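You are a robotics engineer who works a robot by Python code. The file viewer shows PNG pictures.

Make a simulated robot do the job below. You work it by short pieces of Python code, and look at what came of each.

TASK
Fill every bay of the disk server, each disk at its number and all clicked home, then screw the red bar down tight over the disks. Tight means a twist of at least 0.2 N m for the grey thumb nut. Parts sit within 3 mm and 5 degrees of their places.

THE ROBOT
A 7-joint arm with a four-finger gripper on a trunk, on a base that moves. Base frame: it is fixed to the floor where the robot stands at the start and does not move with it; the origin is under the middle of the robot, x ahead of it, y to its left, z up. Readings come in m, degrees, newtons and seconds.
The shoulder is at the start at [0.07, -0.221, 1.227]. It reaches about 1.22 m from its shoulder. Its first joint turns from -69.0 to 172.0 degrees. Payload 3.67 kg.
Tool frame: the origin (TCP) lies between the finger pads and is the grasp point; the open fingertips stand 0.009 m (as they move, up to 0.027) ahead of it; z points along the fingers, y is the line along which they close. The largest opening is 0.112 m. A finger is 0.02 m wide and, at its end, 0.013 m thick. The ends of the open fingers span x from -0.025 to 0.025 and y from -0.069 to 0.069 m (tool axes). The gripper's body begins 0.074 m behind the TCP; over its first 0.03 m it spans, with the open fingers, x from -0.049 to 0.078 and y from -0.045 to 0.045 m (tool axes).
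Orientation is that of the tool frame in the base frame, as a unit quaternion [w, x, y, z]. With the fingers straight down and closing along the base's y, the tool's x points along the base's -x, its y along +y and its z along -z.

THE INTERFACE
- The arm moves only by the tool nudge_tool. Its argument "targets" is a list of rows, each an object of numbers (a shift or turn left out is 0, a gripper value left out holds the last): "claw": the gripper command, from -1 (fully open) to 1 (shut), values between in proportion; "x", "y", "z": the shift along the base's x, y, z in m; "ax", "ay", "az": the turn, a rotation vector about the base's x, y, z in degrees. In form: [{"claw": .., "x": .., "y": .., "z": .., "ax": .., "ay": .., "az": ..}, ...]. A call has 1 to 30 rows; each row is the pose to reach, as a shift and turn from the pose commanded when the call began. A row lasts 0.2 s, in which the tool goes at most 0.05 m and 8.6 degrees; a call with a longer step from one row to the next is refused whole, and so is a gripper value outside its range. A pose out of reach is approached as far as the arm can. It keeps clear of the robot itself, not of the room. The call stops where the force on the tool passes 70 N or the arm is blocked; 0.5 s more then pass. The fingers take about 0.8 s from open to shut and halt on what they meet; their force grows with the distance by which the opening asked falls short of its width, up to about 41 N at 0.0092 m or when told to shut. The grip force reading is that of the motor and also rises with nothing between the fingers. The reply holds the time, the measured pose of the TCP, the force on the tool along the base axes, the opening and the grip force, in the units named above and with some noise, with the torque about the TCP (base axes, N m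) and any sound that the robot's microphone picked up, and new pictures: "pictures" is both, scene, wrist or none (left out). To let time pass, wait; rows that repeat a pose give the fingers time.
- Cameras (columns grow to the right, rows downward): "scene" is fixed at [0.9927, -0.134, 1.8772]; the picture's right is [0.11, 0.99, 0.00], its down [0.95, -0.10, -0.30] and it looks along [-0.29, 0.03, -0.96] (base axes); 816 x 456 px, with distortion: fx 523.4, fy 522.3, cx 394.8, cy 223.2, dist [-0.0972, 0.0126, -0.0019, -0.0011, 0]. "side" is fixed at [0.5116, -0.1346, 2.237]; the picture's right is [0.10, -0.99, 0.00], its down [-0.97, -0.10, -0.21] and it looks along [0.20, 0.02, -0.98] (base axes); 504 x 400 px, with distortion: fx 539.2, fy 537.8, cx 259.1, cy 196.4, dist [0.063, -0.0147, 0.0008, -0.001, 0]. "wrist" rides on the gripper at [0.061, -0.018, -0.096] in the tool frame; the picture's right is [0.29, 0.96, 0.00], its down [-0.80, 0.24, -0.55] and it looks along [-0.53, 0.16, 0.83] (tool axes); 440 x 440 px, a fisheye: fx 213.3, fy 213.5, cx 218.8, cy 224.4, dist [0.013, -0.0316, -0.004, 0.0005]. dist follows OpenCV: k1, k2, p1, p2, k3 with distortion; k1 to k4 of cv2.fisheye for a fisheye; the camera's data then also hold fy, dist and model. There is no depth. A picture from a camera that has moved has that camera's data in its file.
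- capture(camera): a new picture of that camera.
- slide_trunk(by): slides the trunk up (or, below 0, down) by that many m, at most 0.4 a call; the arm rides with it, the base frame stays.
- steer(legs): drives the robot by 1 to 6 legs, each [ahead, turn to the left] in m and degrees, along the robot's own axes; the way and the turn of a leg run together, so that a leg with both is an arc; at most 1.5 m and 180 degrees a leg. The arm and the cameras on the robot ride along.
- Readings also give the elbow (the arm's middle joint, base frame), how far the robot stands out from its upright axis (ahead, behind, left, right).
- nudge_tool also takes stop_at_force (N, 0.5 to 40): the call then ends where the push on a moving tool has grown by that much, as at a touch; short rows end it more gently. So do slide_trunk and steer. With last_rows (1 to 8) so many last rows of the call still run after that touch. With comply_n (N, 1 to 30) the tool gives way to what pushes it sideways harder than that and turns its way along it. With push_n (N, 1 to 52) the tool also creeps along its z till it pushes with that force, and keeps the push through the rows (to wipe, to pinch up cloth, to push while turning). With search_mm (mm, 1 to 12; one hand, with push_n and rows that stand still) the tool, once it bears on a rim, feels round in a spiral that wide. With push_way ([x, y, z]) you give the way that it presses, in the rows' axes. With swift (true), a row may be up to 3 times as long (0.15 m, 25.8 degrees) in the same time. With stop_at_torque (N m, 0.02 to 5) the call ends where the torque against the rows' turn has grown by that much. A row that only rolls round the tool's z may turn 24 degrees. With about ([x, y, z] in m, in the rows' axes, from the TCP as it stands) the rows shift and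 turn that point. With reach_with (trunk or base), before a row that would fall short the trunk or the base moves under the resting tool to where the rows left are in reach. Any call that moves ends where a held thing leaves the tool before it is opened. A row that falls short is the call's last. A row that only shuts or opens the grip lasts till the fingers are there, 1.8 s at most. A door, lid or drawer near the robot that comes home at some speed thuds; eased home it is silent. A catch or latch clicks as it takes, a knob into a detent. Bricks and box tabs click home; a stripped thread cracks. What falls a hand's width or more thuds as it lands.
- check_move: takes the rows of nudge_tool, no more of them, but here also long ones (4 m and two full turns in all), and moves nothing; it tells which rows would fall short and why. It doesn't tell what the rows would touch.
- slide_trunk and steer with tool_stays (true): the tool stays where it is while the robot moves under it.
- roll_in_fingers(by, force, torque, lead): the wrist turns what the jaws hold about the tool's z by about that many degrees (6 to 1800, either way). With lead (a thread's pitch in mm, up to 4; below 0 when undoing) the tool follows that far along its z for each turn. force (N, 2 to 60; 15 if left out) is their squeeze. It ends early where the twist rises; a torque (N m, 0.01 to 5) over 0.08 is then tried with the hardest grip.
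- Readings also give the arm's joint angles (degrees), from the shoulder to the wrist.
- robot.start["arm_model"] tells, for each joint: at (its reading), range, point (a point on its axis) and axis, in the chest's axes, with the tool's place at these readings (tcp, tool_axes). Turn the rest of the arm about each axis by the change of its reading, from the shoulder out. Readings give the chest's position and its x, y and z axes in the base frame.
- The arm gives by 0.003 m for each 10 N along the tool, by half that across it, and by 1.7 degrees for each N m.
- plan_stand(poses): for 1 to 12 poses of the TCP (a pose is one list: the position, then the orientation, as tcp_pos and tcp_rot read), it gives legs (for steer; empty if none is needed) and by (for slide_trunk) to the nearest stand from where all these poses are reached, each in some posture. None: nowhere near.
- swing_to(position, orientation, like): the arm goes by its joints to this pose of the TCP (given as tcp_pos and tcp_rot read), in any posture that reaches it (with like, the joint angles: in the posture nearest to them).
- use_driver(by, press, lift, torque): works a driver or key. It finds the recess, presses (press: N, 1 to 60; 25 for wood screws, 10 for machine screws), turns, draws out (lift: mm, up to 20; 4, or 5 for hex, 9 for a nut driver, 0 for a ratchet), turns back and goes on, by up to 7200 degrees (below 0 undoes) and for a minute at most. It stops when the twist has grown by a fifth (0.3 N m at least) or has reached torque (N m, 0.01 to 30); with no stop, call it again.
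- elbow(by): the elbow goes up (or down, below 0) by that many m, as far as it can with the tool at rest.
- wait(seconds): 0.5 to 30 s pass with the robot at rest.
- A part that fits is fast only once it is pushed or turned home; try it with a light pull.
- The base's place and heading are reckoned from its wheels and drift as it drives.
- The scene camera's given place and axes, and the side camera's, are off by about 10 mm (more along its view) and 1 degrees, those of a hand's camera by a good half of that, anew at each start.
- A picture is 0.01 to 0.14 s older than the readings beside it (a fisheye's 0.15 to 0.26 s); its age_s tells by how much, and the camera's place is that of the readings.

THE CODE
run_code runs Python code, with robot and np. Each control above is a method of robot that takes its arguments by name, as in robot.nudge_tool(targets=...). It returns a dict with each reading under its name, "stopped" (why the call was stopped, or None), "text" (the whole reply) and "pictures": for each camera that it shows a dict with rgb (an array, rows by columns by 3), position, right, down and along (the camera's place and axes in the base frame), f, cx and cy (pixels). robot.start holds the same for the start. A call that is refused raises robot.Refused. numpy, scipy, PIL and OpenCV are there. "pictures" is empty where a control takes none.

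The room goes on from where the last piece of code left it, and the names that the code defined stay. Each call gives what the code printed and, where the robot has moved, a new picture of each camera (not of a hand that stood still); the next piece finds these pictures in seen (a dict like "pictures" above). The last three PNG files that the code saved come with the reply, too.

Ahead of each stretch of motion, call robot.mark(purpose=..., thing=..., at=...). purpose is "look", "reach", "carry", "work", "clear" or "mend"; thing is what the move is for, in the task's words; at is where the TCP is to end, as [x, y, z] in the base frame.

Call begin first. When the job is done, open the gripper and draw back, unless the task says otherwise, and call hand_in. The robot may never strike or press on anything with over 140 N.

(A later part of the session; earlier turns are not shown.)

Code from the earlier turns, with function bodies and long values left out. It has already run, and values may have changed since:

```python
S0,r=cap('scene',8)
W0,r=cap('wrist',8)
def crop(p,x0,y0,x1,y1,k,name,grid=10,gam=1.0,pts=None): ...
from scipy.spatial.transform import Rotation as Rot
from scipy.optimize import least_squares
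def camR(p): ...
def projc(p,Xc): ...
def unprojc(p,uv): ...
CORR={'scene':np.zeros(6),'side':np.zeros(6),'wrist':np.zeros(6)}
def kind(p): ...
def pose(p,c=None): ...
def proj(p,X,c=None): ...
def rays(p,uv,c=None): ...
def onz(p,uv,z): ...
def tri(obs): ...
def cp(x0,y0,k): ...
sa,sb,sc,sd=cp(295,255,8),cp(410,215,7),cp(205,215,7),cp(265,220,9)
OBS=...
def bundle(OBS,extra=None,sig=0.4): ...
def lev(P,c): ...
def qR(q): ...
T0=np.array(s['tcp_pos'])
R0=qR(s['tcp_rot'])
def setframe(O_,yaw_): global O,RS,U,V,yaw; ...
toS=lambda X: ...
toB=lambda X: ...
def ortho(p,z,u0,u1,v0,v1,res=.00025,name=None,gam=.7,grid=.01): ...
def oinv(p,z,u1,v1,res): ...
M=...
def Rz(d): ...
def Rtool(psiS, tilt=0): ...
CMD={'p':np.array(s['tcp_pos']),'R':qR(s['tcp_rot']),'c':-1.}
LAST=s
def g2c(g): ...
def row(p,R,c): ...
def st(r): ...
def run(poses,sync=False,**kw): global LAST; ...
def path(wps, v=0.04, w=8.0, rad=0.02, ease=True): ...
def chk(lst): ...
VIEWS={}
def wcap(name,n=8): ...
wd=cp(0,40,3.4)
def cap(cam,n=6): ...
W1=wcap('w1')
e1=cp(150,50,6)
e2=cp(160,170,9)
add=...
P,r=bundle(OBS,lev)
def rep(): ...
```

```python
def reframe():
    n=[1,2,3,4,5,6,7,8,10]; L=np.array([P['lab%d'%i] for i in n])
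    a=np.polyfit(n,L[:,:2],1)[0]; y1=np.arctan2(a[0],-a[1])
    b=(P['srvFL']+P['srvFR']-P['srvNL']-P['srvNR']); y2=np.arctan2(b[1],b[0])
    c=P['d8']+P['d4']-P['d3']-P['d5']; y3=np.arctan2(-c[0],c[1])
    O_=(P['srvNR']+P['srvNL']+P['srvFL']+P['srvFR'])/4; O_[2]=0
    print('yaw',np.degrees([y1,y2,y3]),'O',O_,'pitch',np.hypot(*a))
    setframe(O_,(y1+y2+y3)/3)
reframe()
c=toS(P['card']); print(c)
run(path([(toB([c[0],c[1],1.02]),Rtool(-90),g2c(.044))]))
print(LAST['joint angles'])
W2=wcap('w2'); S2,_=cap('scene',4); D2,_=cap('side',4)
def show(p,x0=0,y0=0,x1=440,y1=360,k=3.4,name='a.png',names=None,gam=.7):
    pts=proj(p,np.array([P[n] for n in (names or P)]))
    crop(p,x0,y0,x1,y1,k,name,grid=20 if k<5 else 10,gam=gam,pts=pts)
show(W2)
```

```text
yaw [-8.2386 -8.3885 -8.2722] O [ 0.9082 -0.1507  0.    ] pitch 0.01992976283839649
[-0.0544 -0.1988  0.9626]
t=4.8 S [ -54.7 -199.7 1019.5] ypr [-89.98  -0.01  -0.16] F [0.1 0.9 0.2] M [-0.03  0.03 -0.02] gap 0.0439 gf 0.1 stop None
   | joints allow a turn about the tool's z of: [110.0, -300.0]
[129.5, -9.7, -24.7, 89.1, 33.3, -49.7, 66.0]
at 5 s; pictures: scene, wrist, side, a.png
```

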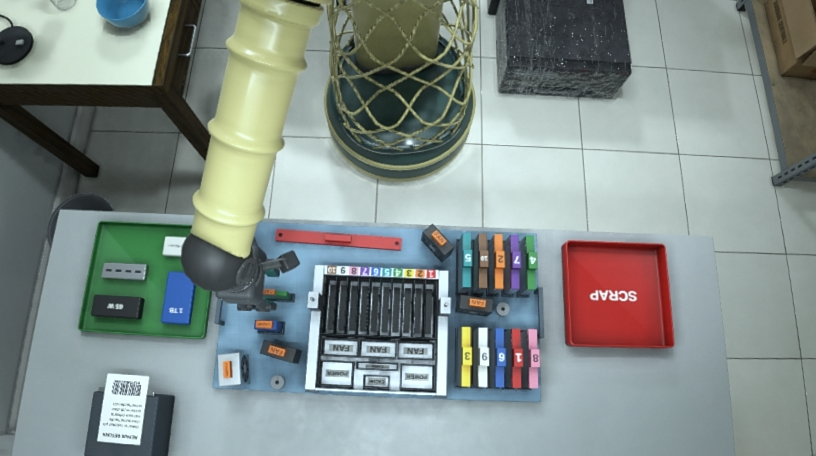

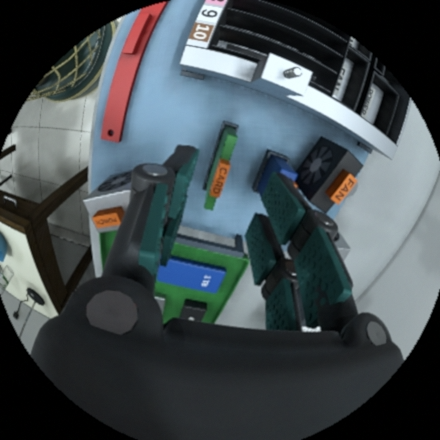

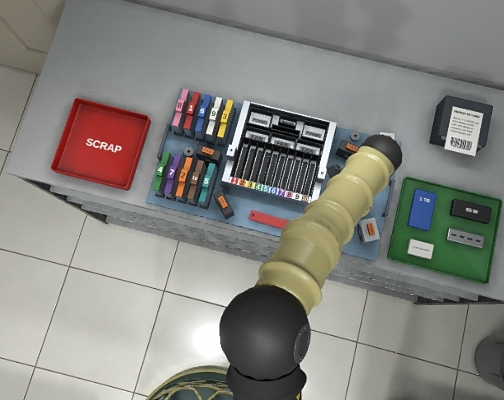

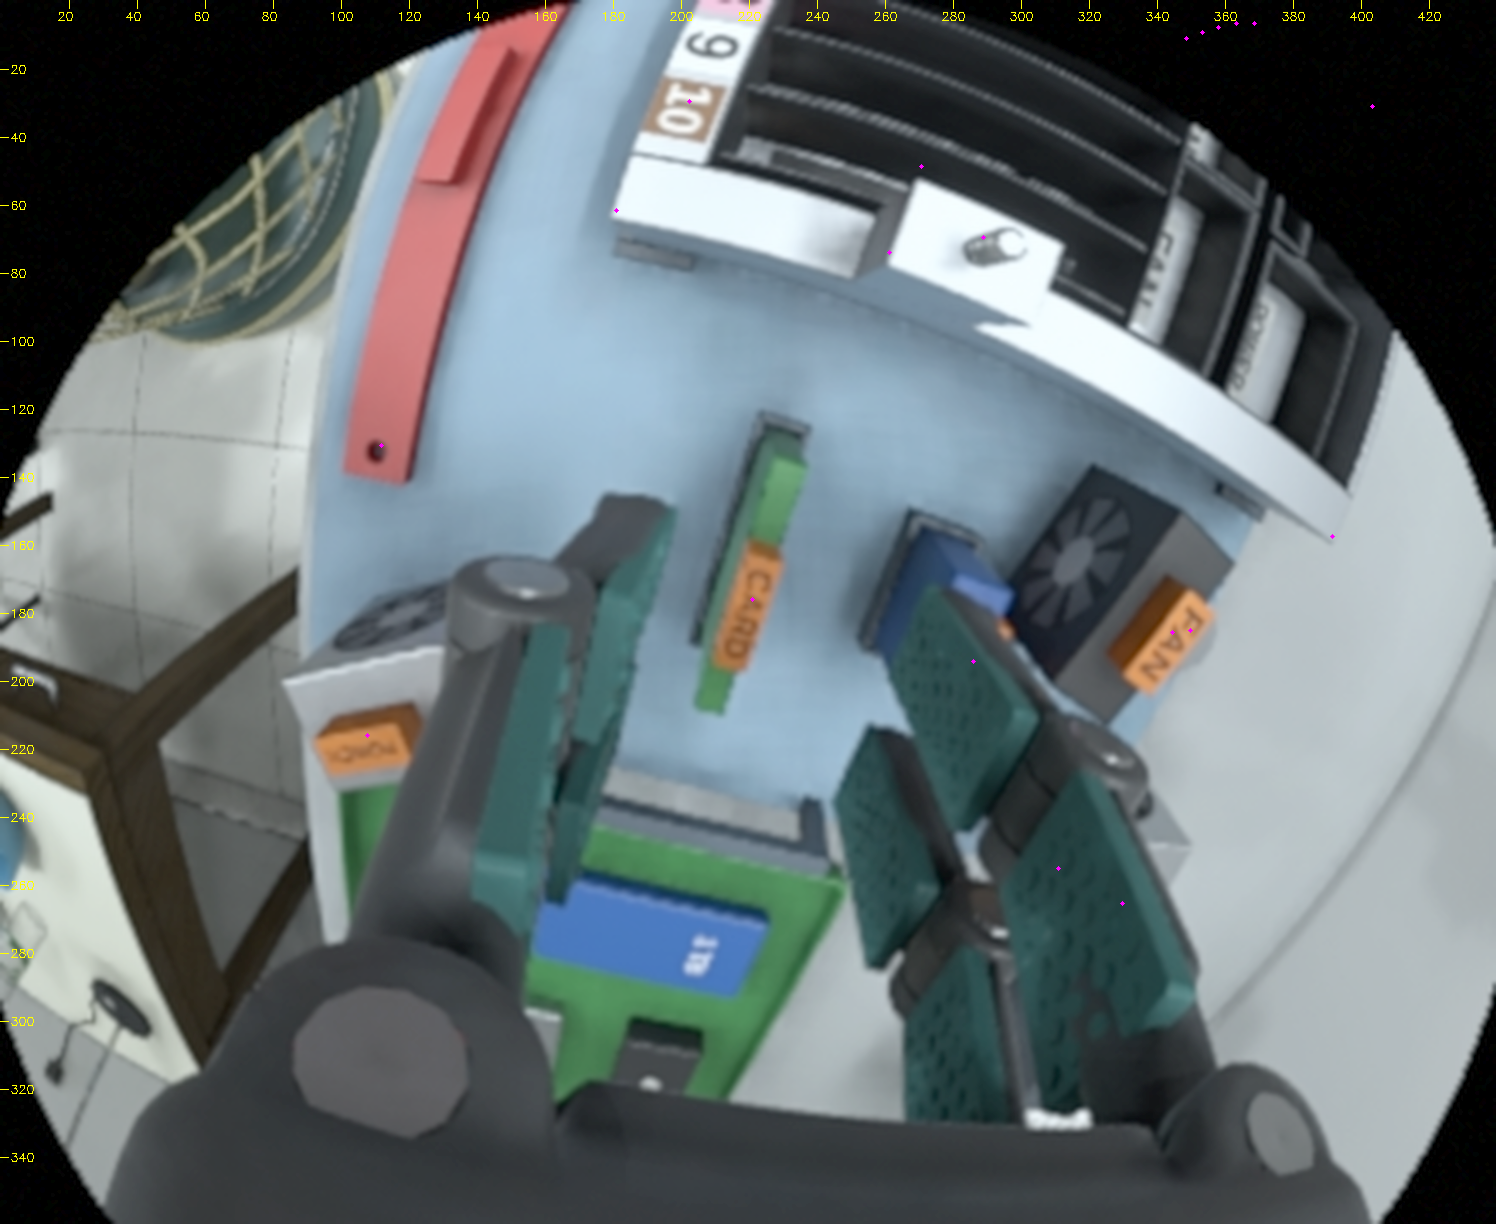

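```python
crop(W2,160,110,320,290,8,'a.png',gam=.6)
crop(W2,170,0,420,170,6,'b.png',gam=.7)
crop(W2,75,110,145,240,9,'c.png',gam=.8)
```

```text
at 5 s; pictures: a.png, b.png, c.png
```

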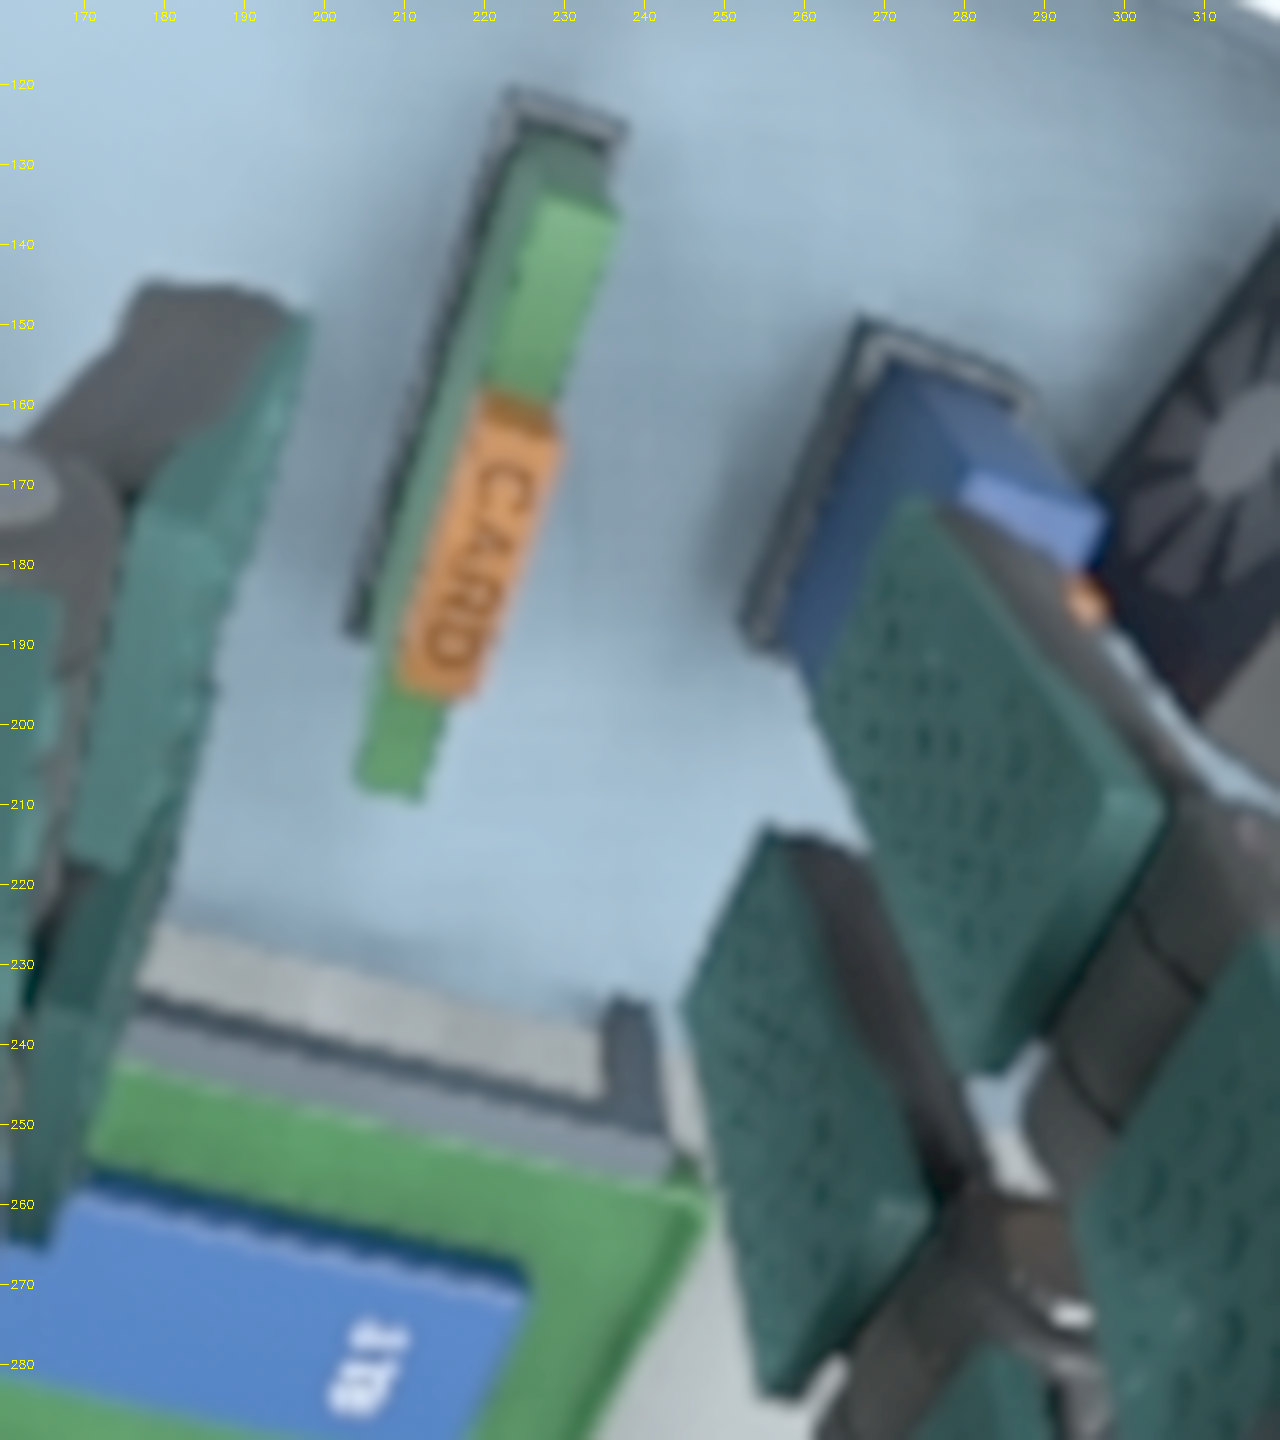

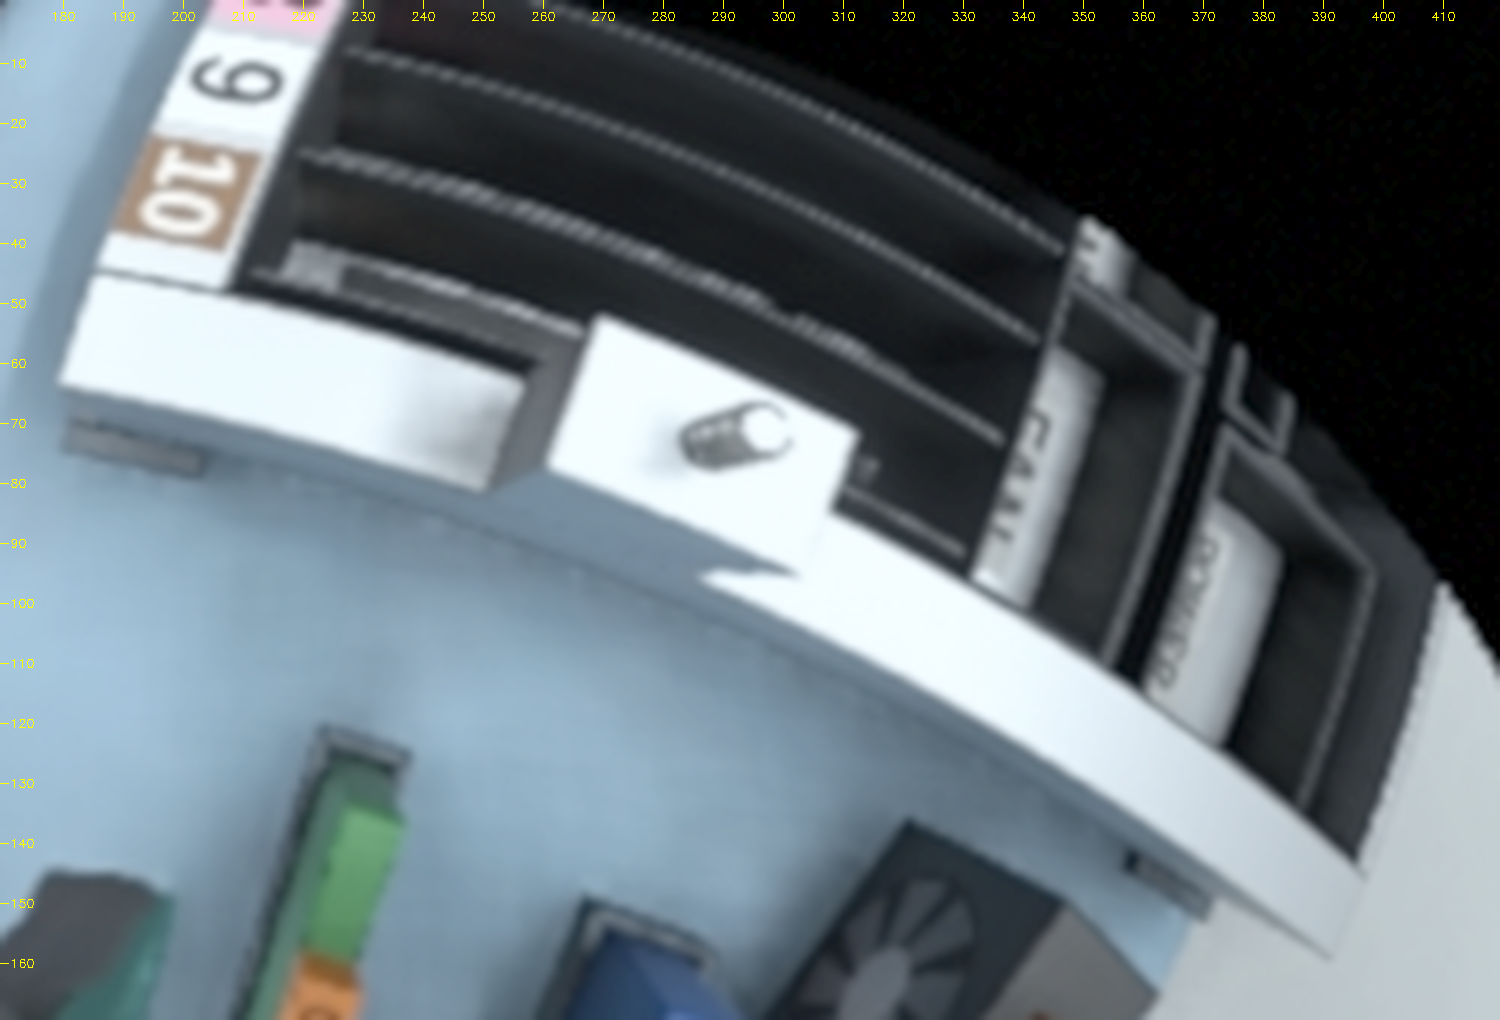

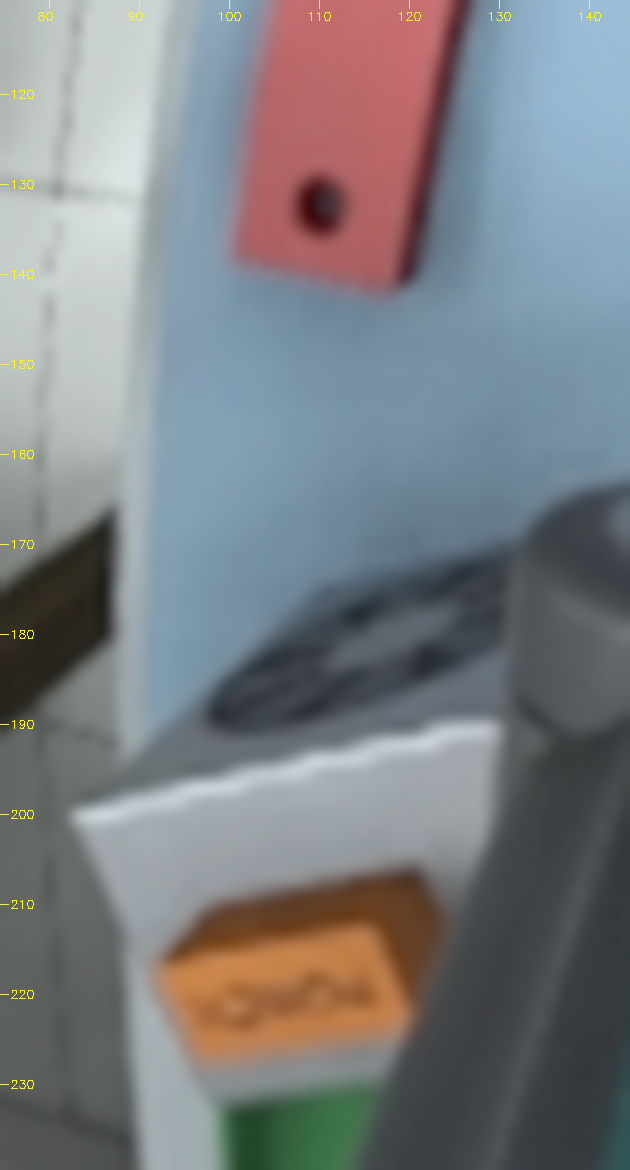

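```python
f1=cp(160,110,8); f2=cp(170,0,6); f3=cp(75,110,9); f0=cp(0,0,3.4)
add={'holeR':f3(320,205),'srvNR':f2(59,382),'srvFR':f2(1334,961),'lab10':f2(186,192),'postR_NL':f2(598,314),'postR_NR':f2(547,464),
'card':f1(480,562),'fanC':f0(1169,641),'pwrA':f3(288,996)}
for k,uv in add.items():
    print(k,(proj(W2,P[k])[0]-uv).round(1)); OBS[k].append((W2,uv))
OBS['studTopR']=[(W2,f2(766,429)),(W1,e2(1078,440))]
OBS['postR_FL']=[(W2,f2(860,432)),(W1,e2(1141,441))]
OBS['card_NR']=[(W2,f1(350,786)),(W1,e2(128,362)),(S0,sc(312,521))]
OBS['card_FL']=[(W2,f1(620,212)),(W1,e2(598,275)),(S0,sc(574,566))]
OBS['cache_NL']=[(W2,f1(972,470)),(W1,e2(612,532)),(S0,sc(506,742))]
OBS['pwrA2']=M['pwrA2']+[(W2,f3(70,815))]
OBS['fanC3']=M['fanC3']+[(W2,f2(1160,995)),(W1,e2(917,839))]
OBS['fanC2']=M['fanC2']+[(W2,f2(1062,906)),(W1,e2(913,731))]
OBS['fanC4']=M['fanC4']+[(W2,f0(1107,724)),(W1,e2(567,868))]
for k in ('studL','studR','matNL','matFR'): OBS.pop(k,None)
W0['tcp']=T0;W0['Rt']=R0;W0['gap']=.112;VIEWS['w0']=W0
def totool(p,uv,c=None):
    t,v=rays(p,uv,c); return p['Rt'].T@(t-p['tcp']),v@p['Rt']
def bundle(OBS,extra=None,sig=0.4):
    names=list(OBS); X0=np.array([tri(OBS[n])[0] for n in names])
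    ks=['scene','side','wrist']
    vs=[p for p in VIEWS.values() if any(q is p for o in OBS.values() for q,_ in o)]
    pri=np.r_[[.007,.007,.012],[np.radians(.7)]*3,[.007,.007,.012],[np.radians(.7)]*3,[.004,.004,.006],[np.radians(.4)]*3,np.tile([.0004]*3+[np.radians(.12)]*3,len(vs))]
    nc=len(pri)
    groups={}
    for i,n in enumerate(names):
        for p,uv in OBS[n]: groups.setdefault(id(p),[p,[],[]]); groups[id(p)][1].append(i); groups[id(p)][2].append(uv)
    vi={id(p):j for j,p in enumerate(vs)}
    def f(v):
        c={k:v[6*i:6*i+6] for i,k in enumerate(ks)}; X=v[nc:].reshape(-1,3); r=[v[:nc]/pri]
        for g,(p,ii,uv) in groups.items():
            cc=c[kind(p)]+(v[18+6*vi[g]:24+6*vi[g]] if g in vi else 0)
            r.append(((proj(p,X[ii],cc)-np.array(uv))/sig).ravel())
        if extra: r.append(extra(dict(zip(names,X)),c))
        return np.concatenate(r)
    def loss(z):
        rho=np.array([2*(np.sqrt(1+z)-1),(1+z)**-.5,-.5*(1+z)**-1.5]); rho[0,:nc]=z[:nc];rho[1,:nc]=1;rho[2,:nc]=0; return rho
    r=least_squares(f,np.r_[np.concatenate([CORR[k] for k in ks]),np.zeros(nc-18),X0.ravel()],loss=loss,x_scale=1e-3)
    for i,k in enumerate(ks): CORR[k]=r.x[6*i:6*i+6]
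    for j,p in enumerate(vs): p['dc']=r.x[18+6*j:24+6*j]
    C=np.linalg.inv(r.jac.T@r.jac); r.sd=np.sqrt(np.diag(C)); r.nc=nc
    return dict(zip(names,r.x[nc:].reshape(-1,3))),r
def pose(p,c=None):
    if c is None: c=CORR[kind(p)]+p.get('dc',0)
    R=camR(p); return np.array(p['position'])+R@c[:3], R@Rot.from_rotvec(c[3:]).as_matrix()
def lev(P,c):
    r=[]
    for g in (['srvNR','srvNL','srvFL','srvFR'],['lab%d'%i for i in (1,2,3,4,5,6,7,8,10)],['holeR','holeL'],['nutL','nutR'],['fanA','fanB','fanC'],['pwrA','pwrB'],['d%d'%i for i in range(1,11)],['postR_NL','postR_NR','postL_NL','postR_FL'],['fanC2','fanC3','fanC4']):
        z=np.array([P[n][2] for n in g]); r+=list((z-z.mean())/.0003)
    return np.array(r)
P,r=bundle(OBS,lev); reframe(); rep(); print(r.sd[12:18]*1000,r.sd[r.nc:r.nc+3]*1000)
for p in VIEWS.values(): print(p['dc'][:3]*1000,np.degrees(p['dc'][3:]))
def tips(p,lst):
    for nm,uv,sg in lst:
        t,v=totool(p,uv,CORR['wrist']); v=v[0]; y=sg*p['gap']/2; print(nm,((t+v*(y-t[1])/v[1])*1000).round(1))
tips(W2,[('R1o',f1(903,498),1),('R1i',f1(803,690),1),('R2i',f1(764,826),1),('R2o',f1(679,1005),1),('R1 base o',f1(1115,795),1),('R1 base i',f1(970,1072),1),('R2 base o',f1(758,1395),1)])
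tips(W1,[('R1o',wd(1118,547),1),('R1i',wd(1068,640),1),('R2i',wd(1042,686),1),('R2o',wd(992,757),1),('L1o',wd(447,349),-1),('L1i',wd(436,462),-1)])
t,v=totool(W2,f1(313,317),CORR['wrist']); print(t*1000,v, [(t+v[0]*(z-t[2])/v[0][2])*1000 for z in (.02,.025)])
```

```text
holeR [ 1.5 -1.9]
srvNR [ 1.5 -1.9]
srvFR [-0.3 -2.5]
lab10 [ 1.9 -2.2]
postR_NL [ 1.3 -3.5]
postR_NR [ 0.4 -3. ]
card [ 1.2 -3.8]
fanC [ 1.  -2.4]
pwrA [ 1.2 -4.2]
yaw [-8.3324 -8.458  -8.3374] O [ 0.9051 -0.1525  0.    ] pitch 0.019823481516132255
{'scene': (array([-0.3,  2.9,  6.9]), array([-0.45,  0.08, -0.08])), 'side': (array([ 0.5, -3.3,  3.5]), array([-0.08,  0.35, -0.23])), 'wrist': (array([-3.4,  4.2,  3.5]), array([-0.03,  0.07, -0.11]))}
srvNR [-108.9 -120.3  946. ] [-0.1  0.   0.2  0.4  0.2 -0.  -0.2  0.2]
srvNL [-108.6  120.6  946.1] [ 0.  -0.  -0.2 -0.3 -0.  -0.4 -0.2  0.1]
srvFL [108.6 120.2 946. ] [-0.1 -0.2 -0.4 -0.1 -0.4  0.3]
srvFR [ 108.9 -120.5  946. ] [-0.1  0.1  0.2  0.1 -0.4  0.7  0.7 -0.1 -0.4 -0.1]
lab1 [-101.5   89.4  947. ] [-0.1 -0.   0.1  0.1 -0.  -0.1  0.4  0.1]
lab2 [-101.6   69.2  947. ] [-0.1 -0.   0.1  0.1  0.2 -0.2  0.2  0.2]
lab3 [-101.5   49.5  947.1] [-0.1 -0.   0.   0.1  0.1 -0.3  0.2  0.2]
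lab4 [-101.5   29.7  947.1] [ 0.   0.   0.   0.1  0.1 -0.2  0.   0.1]
lab5 [-101.5   10.   947.1] [ 0.  -0.   0.   0.1  0.1 -0.  -0.   0.1]
lab6 [-101.4  -10.   947.1] [-0.   0.1  0.1  0.   0.1 -0.1  0.   0. ]
lab7 [-101.4  -29.7  947.1] [ 0.   0.2  0.1  0.1  0.1  0.  -0.1 -0. ]
lab8 [-101.3  -49.5  947.1] [ 0.   0.1  0.2  0.   0.2  0.1 -0.1 -0.1]
lab10 [-101.4  -89.2  947.1] [-0.   0.   0.2  0.2  0.1 -0.  -0.3 -0.   0.1 -0.2]
holeR [-174.  -198.2  904.4] [ 0.2  0.1  0.4  0.  -0.  -0.1 -0.   0.3]
holeL [-166.1   25.5  904.4] [-0.   0.2 -0.2  0.3 -0.1  0.3  0.  -0.3]
nutL [-47.8 225.7 911.2] [ 0.  -0.1  0.  -0.1]
nutR [  99.5 -176.6  911.2] [0.  0.1 0.  0.1]
fanA [-163.1  100.9  968.5] [ 0.1 -0.2  0.  -0.2 -0.2 -0.1]
fanB [-49.1 169.7 968.5] [-0.  -0.  -0.2 -0.2 -0.1 -0.2]
fanC [  46.8 -169.7  968.4] [ 0.1 -0.   0.   0.2 -0.1  0.3  0.3 -0.4 -0.   0.3]
card [ -54.  -197.7  966.8] [ 0.1  0.1 -0.2  0.1  0.1 -0.1 -0.3  0.4 -0.  -0.1]
cache [   2.8 -197.8  961.2] [ 0.2  0.1 -0.2 -0.   0.2 -0.1 -0.4  0.2]
pwrA [-139.  -255.7  973.9] [-0.3 -0.1  0.1 -0.2  0.  -0.2]
pwrB [  82.4 -250.4  973.9] [ 0.2 -0.1  0.4  0.   0.   0.1]
d5 [-126.2  151.3  977.6] [-0.1 -0.1 -0.1 -0.1]
d10 [-126.   180.1  977.6] [-0.  -0.1  0.  -0.1]
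d2 [-126.   209.1  977.6] [-0.  -0.   0.  -0.1]
d7 [-125.7  237.8  977.6] [0.  0.1 0.  0.1]
d4 [-126.   266.4  977.6] [ 0.  -0.1  0.  -0.1]
d3 [ 43.  151.4 977.6] [0.1 0.1 0.1 0.1]
d9 [ 43.  180.4 977.6] [0.  0.  0.  0.1]
d6 [ 42.9 209.1 977.6] [-0.   0.  -0.1  0.1]
d1 [ 42.8 237.8 977.6] [-0.   0.  -0.   0.1]
d8 [ 42.7 266.6 977.6] [0.1 0.  0.1 0. ]
postR_NL [ -53.8 -102.7  988.7] [ 0.   0.  -0.3 -0.  -0.7  0.1 -0.4 -0.3  0.1 -0.1]
postR_NR [ -53.5 -120.5  988.7] [ 0.2  0.1 -0.2 -0.1  0.3  0.1 -0.2  0.2]
postL_NL [-53.7 120.9 988.7] [-0.1 -0.  -0.1 -0.1]
studTopR [ -39.4 -111.6 1004.8] [ 0. -0. -0. -0.]
postR_FL [ -25.4 -102.5  988.6] [ 0.1 -0.2 -0.7  0.1]
card_NR [ -58.2 -232.   953.3] [ 0.1 -0.1 -0.3  0.1  0.1 -0.1]
card_FL [ -50.1 -164.4  952.7] [ 0.1  0.1  0.  -0.1 -0.1 -0.1]
cache_NL [  -5.4 -178.4  947.4] [ 0.1 -0.4 -1.7  0.3 -0.   0. ]
pwrA2 [-171.5 -250.1  962.1] [-0.1 -0.5  0.  -0.3  0.1 -0. ]
fanC3 [  65.1 -144.   956.1] [ 0.   0.1 -0.1 -0.3 -0.3  0.   0.1 -0.1]
fanC2 [  41.3 -139.5  955.9] [-0.5 -0.1  0.4  0.3  0.2 -0.   0.4 -0.1]
fanC4 [  51.9 -201.2  956. ] [-0.  -0.  -0.1 -0.2 -0.   0.3  0.2 -0.4]
[1.0704 2.6861 3.7524 2.7567 3.5516 4.4614] [0.9858 0.9906 4.9152]
[-0.1862  0.2584 -0.146 ] [-0.0249 -0.0202  0.0351]
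[ 0.0039 -0.1669  0.0936] [ 0.0349 -0.0024  0.0112]
[ 0.148  -0.049   0.0677] [-0.0124  0.0292 -0.0563]
R1o [26.4 22.  20.3]
R1i [ 7.8 22.  24.1]
R2i [-2.5 22.  19.5]
R2o [-21.7  22.   20.4]
R1 base o [ 27.6  22.  -26.2]
R1 base i [ 10.  22. -27.]
R2 base o [-19.3  22.  -25.3]
R1o [26.8 56.   6.2]
R1i [ 7.3 56.   5.1]
R2i [-3.1 56.   4.4]
R2o [-22.8  56.    5.4]
L1o [ 27.1 -56.    3.6]
L1i [  8.1 -56.    5.4]
[ 56.2282 -20.1148 -97.044 ] [[-0.2461 -0.0211  0.969 ]] [array([ 26.5063, -22.6636,  20.    ]), array([ 25.2366, -22.7725,  25.    ])]
at 5 s; pictures: none, as the robot has not moved
```

```python
TIPOBS=[(W2,f1(903,498),.024,1),(W2,f1(803,690),.0055,1),(W2,f1(764,826),-.0055,1),(W2,f1(679,1005),-.024,1),(W2,f1(313,317),.024,-1),
(W1,wd(1118,547),.024,1),(W1,wd(1068,640),.0055,1),(W1,wd(1042,686),-.0055,1),(W1,wd(992,757),-.024,1),(W1,wd(447,349),.024,-1),(W1,wd(436,462),.0055,-1)]
def tipres(c,zs):
    r=[]
    for p,uv,x,sg in TIPOBS:
        X=p['tcp']+p['Rt']@np.array([x,sg*p['gap']/2,zs[0] if p is W1 else zs[1]])
        r.append(proj(p,X,c)[0]-uv)
    return np.concatenate(r)
def extra(P,c):
    # tip heights solved inside, linearly
    z0=np.array([.008,.023]); r0=tipres(c['wrist'],z0)
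    J=np.array([(tipres(c['wrist'],z0+d)-r0)/1e-3 for d in np.eye(2)*1e-3]).T
    dz=-np.linalg.lstsq(J,r0,rcond=None)[0]; extra.z=z0+dz; extra.r=r0+J@dz
    return np.r_[lev(P,c),extra.r/1.2,(extra.z[0]-.008)/.0015]
OBS.pop('cache_NL')
P,r=bundle(OBS,extra); reframe(); rep(); print(r.sd[12:18]*1000,r.sd[r.nc:r.nc+3]*1000,extra.z,extra.r.round(1))
for p in VIEWS.values(): print(p['dc'][:3]*1000,np.degrees(p['dc'][3:]))
print(toS(LAST['tcp_pos']),toS(CMD['p']))
```

```text
yaw [-8.5473 -8.6841 -8.5538] O [ 0.9055 -0.155   0.    ] pitch 0.01972778196889347
{'scene': (array([-2.2,  5.1, 12.1]), array([-0.43,  0.09,  0.14])), 'side': (array([ 1.2, -4.3, 10.9]), array([-0.1 ,  0.42, -0.02])), 'wrist': (array([-3.4,  5. ,  6.6]), array([ 0.13, -0.15,  0.01]))}
srvNR [-108.4 -119.8  944.3] [-0.   0.   0.2  0.3  0.2 -0.1 -0.1  0.3]
srvNL [-108.1  120.1  944.3] [ 0.   0.  -0.2 -0.3 -0.  -0.4 -0.2  0. ]
srvFL [108.1 119.7 944.2] [-0.1 -0.2 -0.4 -0.1 -0.3  0.4]
srvFR [ 108.4 -120.   944.3] [-0.1  0.1  0.2  0.2 -0.3  0.7  0.7  0.1 -0.4 -0.1]
lab1 [-101.    89.   945.5] [-0.1 -0.   0.1  0.1 -0.  -0.1  0.5  0.1]
lab2 [-101.1   68.9  945.5] [-0.1 -0.   0.1  0.1  0.1 -0.2  0.2  0.2]
lab3 [-101.    49.3  945.5] [-0.1 -0.   0.   0.1  0.1 -0.3  0.2  0.2]
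lab4 [-101.1   29.6  945.5] [ 0.   0.   0.   0.1  0.1 -0.2  0.1  0.1]
lab5 [-101.    10.   945.5] [ 0.  -0.   0.   0.   0.1  0.  -0.   0. ]
lab6 [-101.   -10.   945.6] [ 0.   0.1  0.1  0.   0.  -0.1  0.1 -0. ]
lab7 [-101.   -29.5  945.6] [ 0.1  0.2  0.1  0.1  0.1  0.  -0.1 -0.1]
lab8 [-100.9  -49.2  945.6] [ 0.1  0.1  0.1  0.   0.1  0.1 -0.1 -0.1]
lab10 [-101.   -88.8  945.6] [ 0.   0.   0.2  0.2  0.  -0.1 -0.3 -0.1  0.2 -0.2]
holeR [-173.3 -197.4  903.2] [ 0.2  0.1  0.4  0.   0.  -0.  -0.   0.4]
holeL [-165.4   25.4  903.2] [-0.   0.2 -0.2  0.3 -0.1  0.3  0.  -0.3]
nutL [-47.6 224.7 909.7] [ 0.  -0.1  0.  -0.1]
nutR [  99.2 -175.9  909.8] [0.  0.1 0.  0.1]
fanA [-162.3  100.5  966.7] [ 0.2 -0.2  0.  -0.3 -0.2 -0.1]
fanB [-48.9 169.  966.7] [-0.1 -0.1 -0.2 -0.2 -0.  -0.1]
fanC [  46.7 -169.   966.7] [ 0.1 -0.   0.   0.2 -0.1  0.2  0.2 -0.3  0.   0.2]
card [ -53.7 -196.8  965.5] [ 0.1  0.1 -0.2  0.1  0.1 -0.1 -0.3  0.4 -0.  -0.1]
cache [   2.9 -196.9  959.7] [ 0.2  0.1 -0.2 -0.   0.2 -0.2 -0.4  0.3]
pwrA [-138.4 -254.8  972.1] [-0.3 -0.1  0.2 -0.1  0.  -0.2]
pwrB [  82.1 -249.3  972. ] [ 0.3 -0.1  0.3  0.  -0.   0.2]
d5 [-125.6  150.7  975.8] [-0.1 -0.1 -0.1 -0.1]
d10 [-125.4  179.3  975.8] [-0.  -0.1  0.  -0.1]
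d2 [-125.4  208.2  975.8] [-0.  -0.   0.  -0.1]
d7 [-125.2  236.7  975.8] [0.1 0.1 0.  0.1]
d4 [-125.5  265.2  975.8] [ 0.  -0.1  0.  -0.1]
d3 [ 42.8 150.8 975.8] [0.1 0.1 0.1 0.1]
d9 [ 42.8 179.6 975.8] [0.  0.  0.  0.1]
d6 [ 42.7 208.2 975.8] [-0.   0.  -0.1  0.1]
d1 [ 42.6 236.8 975.8] [-0.   0.  -0.   0.1]
d8 [ 42.5 265.5 975.8] [0.1 0.  0.1 0. ]
postR_NL [ -53.4 -102.2  986.9] [-0.   0.1 -0.3 -0.1 -0.8  0.  -0.5 -0.3  0.1 -0.2]
postR_NR [ -53.2 -120.   987. ] [ 0.1  0.2 -0.2 -0.1  0.2  0.  -0.2  0.1]
postL_NL [-53.4 120.4 986.9] [-0.1 -0.  -0.1 -0.1]
studTopR [ -39.  -111.2 1002.9] [ 0.1 -0.1 -0.2 -0. ]
postR_FL [ -25.2 -102.1  986.9] [ 0.1 -0.3 -0.8  0.1]
card_NR [ -58.  -230.9  951.9] [ 0.1 -0.1 -0.3  0.1  0.2 -0.1]
card_FL [ -49.9 -163.7  951.3] [ 0.1  0.  -0.  -0.1 -0.1 -0.2]
pwrA2 [-170.7 -249.   960.6] [-0.1 -0.5  0.  -0.3  0.1 -0.1]
fanC3 [  64.9 -143.4  954.2] [ 0.   0.1 -0.1 -0.2 -0.3 -0.   0.1  0. ]
fanC2 [  41.2 -139.   954.1] [-0.5 -0.1  0.4  0.3  0.1 -0.1  0.3 -0. ]
fanC4 [  51.7 -200.4  954.2] [-0.  -0.  -0.1 -0.1  0.   0.3  0.2 -0.3]
[0.4812 0.8858 1.3003 2.502  2.73   3.388 ] [0.6299 0.5619 1.8503] [0.0077 0.0238] [-0.9 -0.4  0.4  2.1 -1.  -0.4 -0.2 -0.6  0.8  0.5 -0.   1.4  0.1 -0.8 -0.6 -0.7  0.8 -0.9  0.6  1.3 -0.4  1.1]
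[-0.3466  0.115  -0.2456] [ 0.0038 -0.0398  0.0203]
[ 0.2839 -0.2698 -0.031 ] [0.0449 0.053  0.0367]
[ 0.0427 -0.1264  0.0592] [ 0.0184 -0.0237 -0.0249]
[-0.0516 -0.1953  1.0195] [-0.0514 -0.1944  1.02  ]
at 5 s; pictures: none, as the robot has not moved
```

```python
g=np.array([-.0539,-.197,.981])
robot.mark(purpose='reach',thing='card',at=toB(g).tolist())
rows=path([(toB([g[0],g[1],1.005]),Rtool(-90),g2c(.03)),(toB(g),Rtool(-90),g2c(.022))],v=.018)
rows+=[(toB(g),Rtool(-90),g2c(.022)),(toB(g),Rtool(-90),1)]
run(rows)
W3=wcap('w3'); show(W3,100,60,340,300,5)
```

```text
t=6.3 S [ -53.9 -194.7  981.7] ypr [-89.76   0.32  -0.02] F [-0.5  0.1  0.5] M [ 0.05 -0.03  0.  ] gap 0.0081 gf 40.8 stop None
   | mean force: [0.1, 0.36, 0.09]
   | joints allow a turn about the tool's z of: [120.0, -300.0]
at 6 s; pictures: scene, wrist, side, a.png
```

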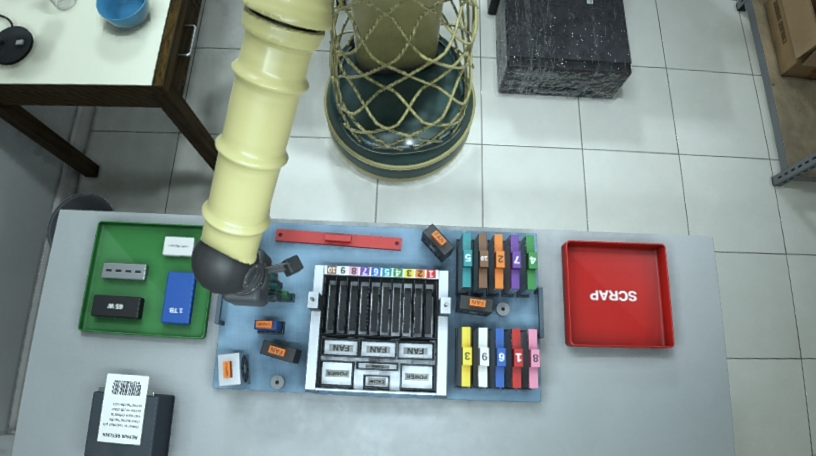

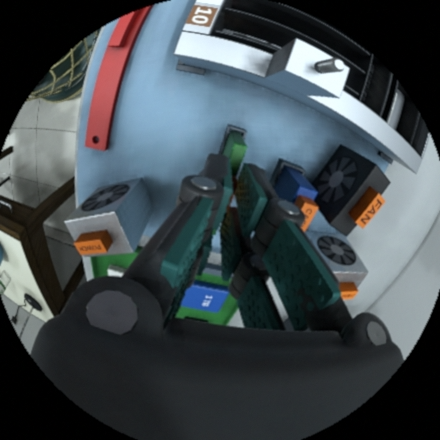

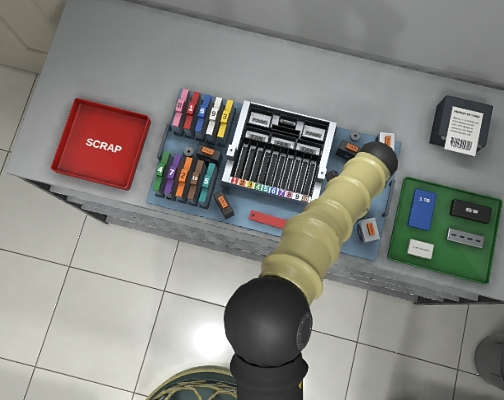

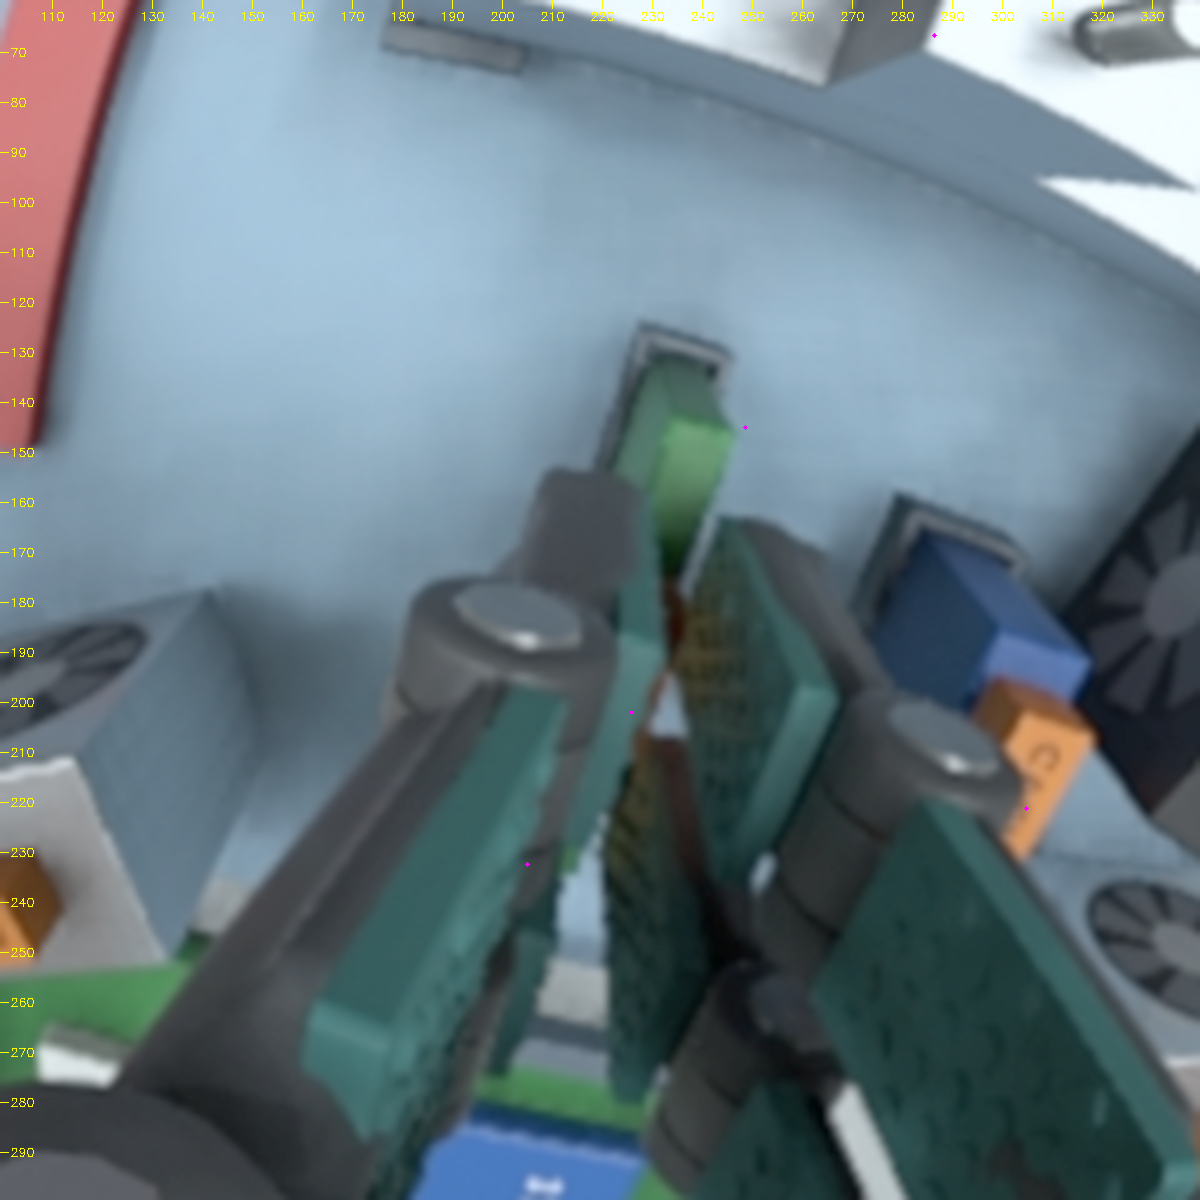

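```python
for k,p in VIEWS.items():
    print(k,(p['Rt'].T@(p['position']-p['tcp'])*1000).round(2),(p['Rt'].T@p['along']).round(4),(p['Rt'].T@p['right']).round(4))
print(seen['wrist']['position'],W3['position'],seen['wrist']['age_s'])
print(robot.check_move(targets=[dict(z=.01)]).keys())
crop(W3,160,0,430,180,5.5,'a.png',gam=.8)
crop(W3,60,110,150,270,7,'b.png',gam=.8)
crop(W3,270,130,400,310,7,'c.png',gam=.7)
```

```text
w1 [ 63.4  -18.64 -96.39] [-0.532   0.161   0.8313] [0.2906 0.9568 0.0006]
w2 [ 62.43 -18.4  -97.58] [-0.5289  0.1595  0.8335] [ 0.287   0.9579 -0.001 ]
w0 [ 60.69 -18.1  -97.38] [-0.5326  0.1593  0.8313] [0.2874 0.9578 0.0006]
w3 [ 60.12 -18.97 -95.92] [-0.5318  0.1619  0.8313] [ 0.2867  0.958  -0.0032]
[ 0.8136 -0.2772  1.0777] [ 0.8136 -0.2772  1.0777] 0.179
dict_keys(['stopped', 'text', 'every row is in reach', 'pictures'])
at 6 s; pictures: scene, wrist, side, a.png, b.png, c.png
```

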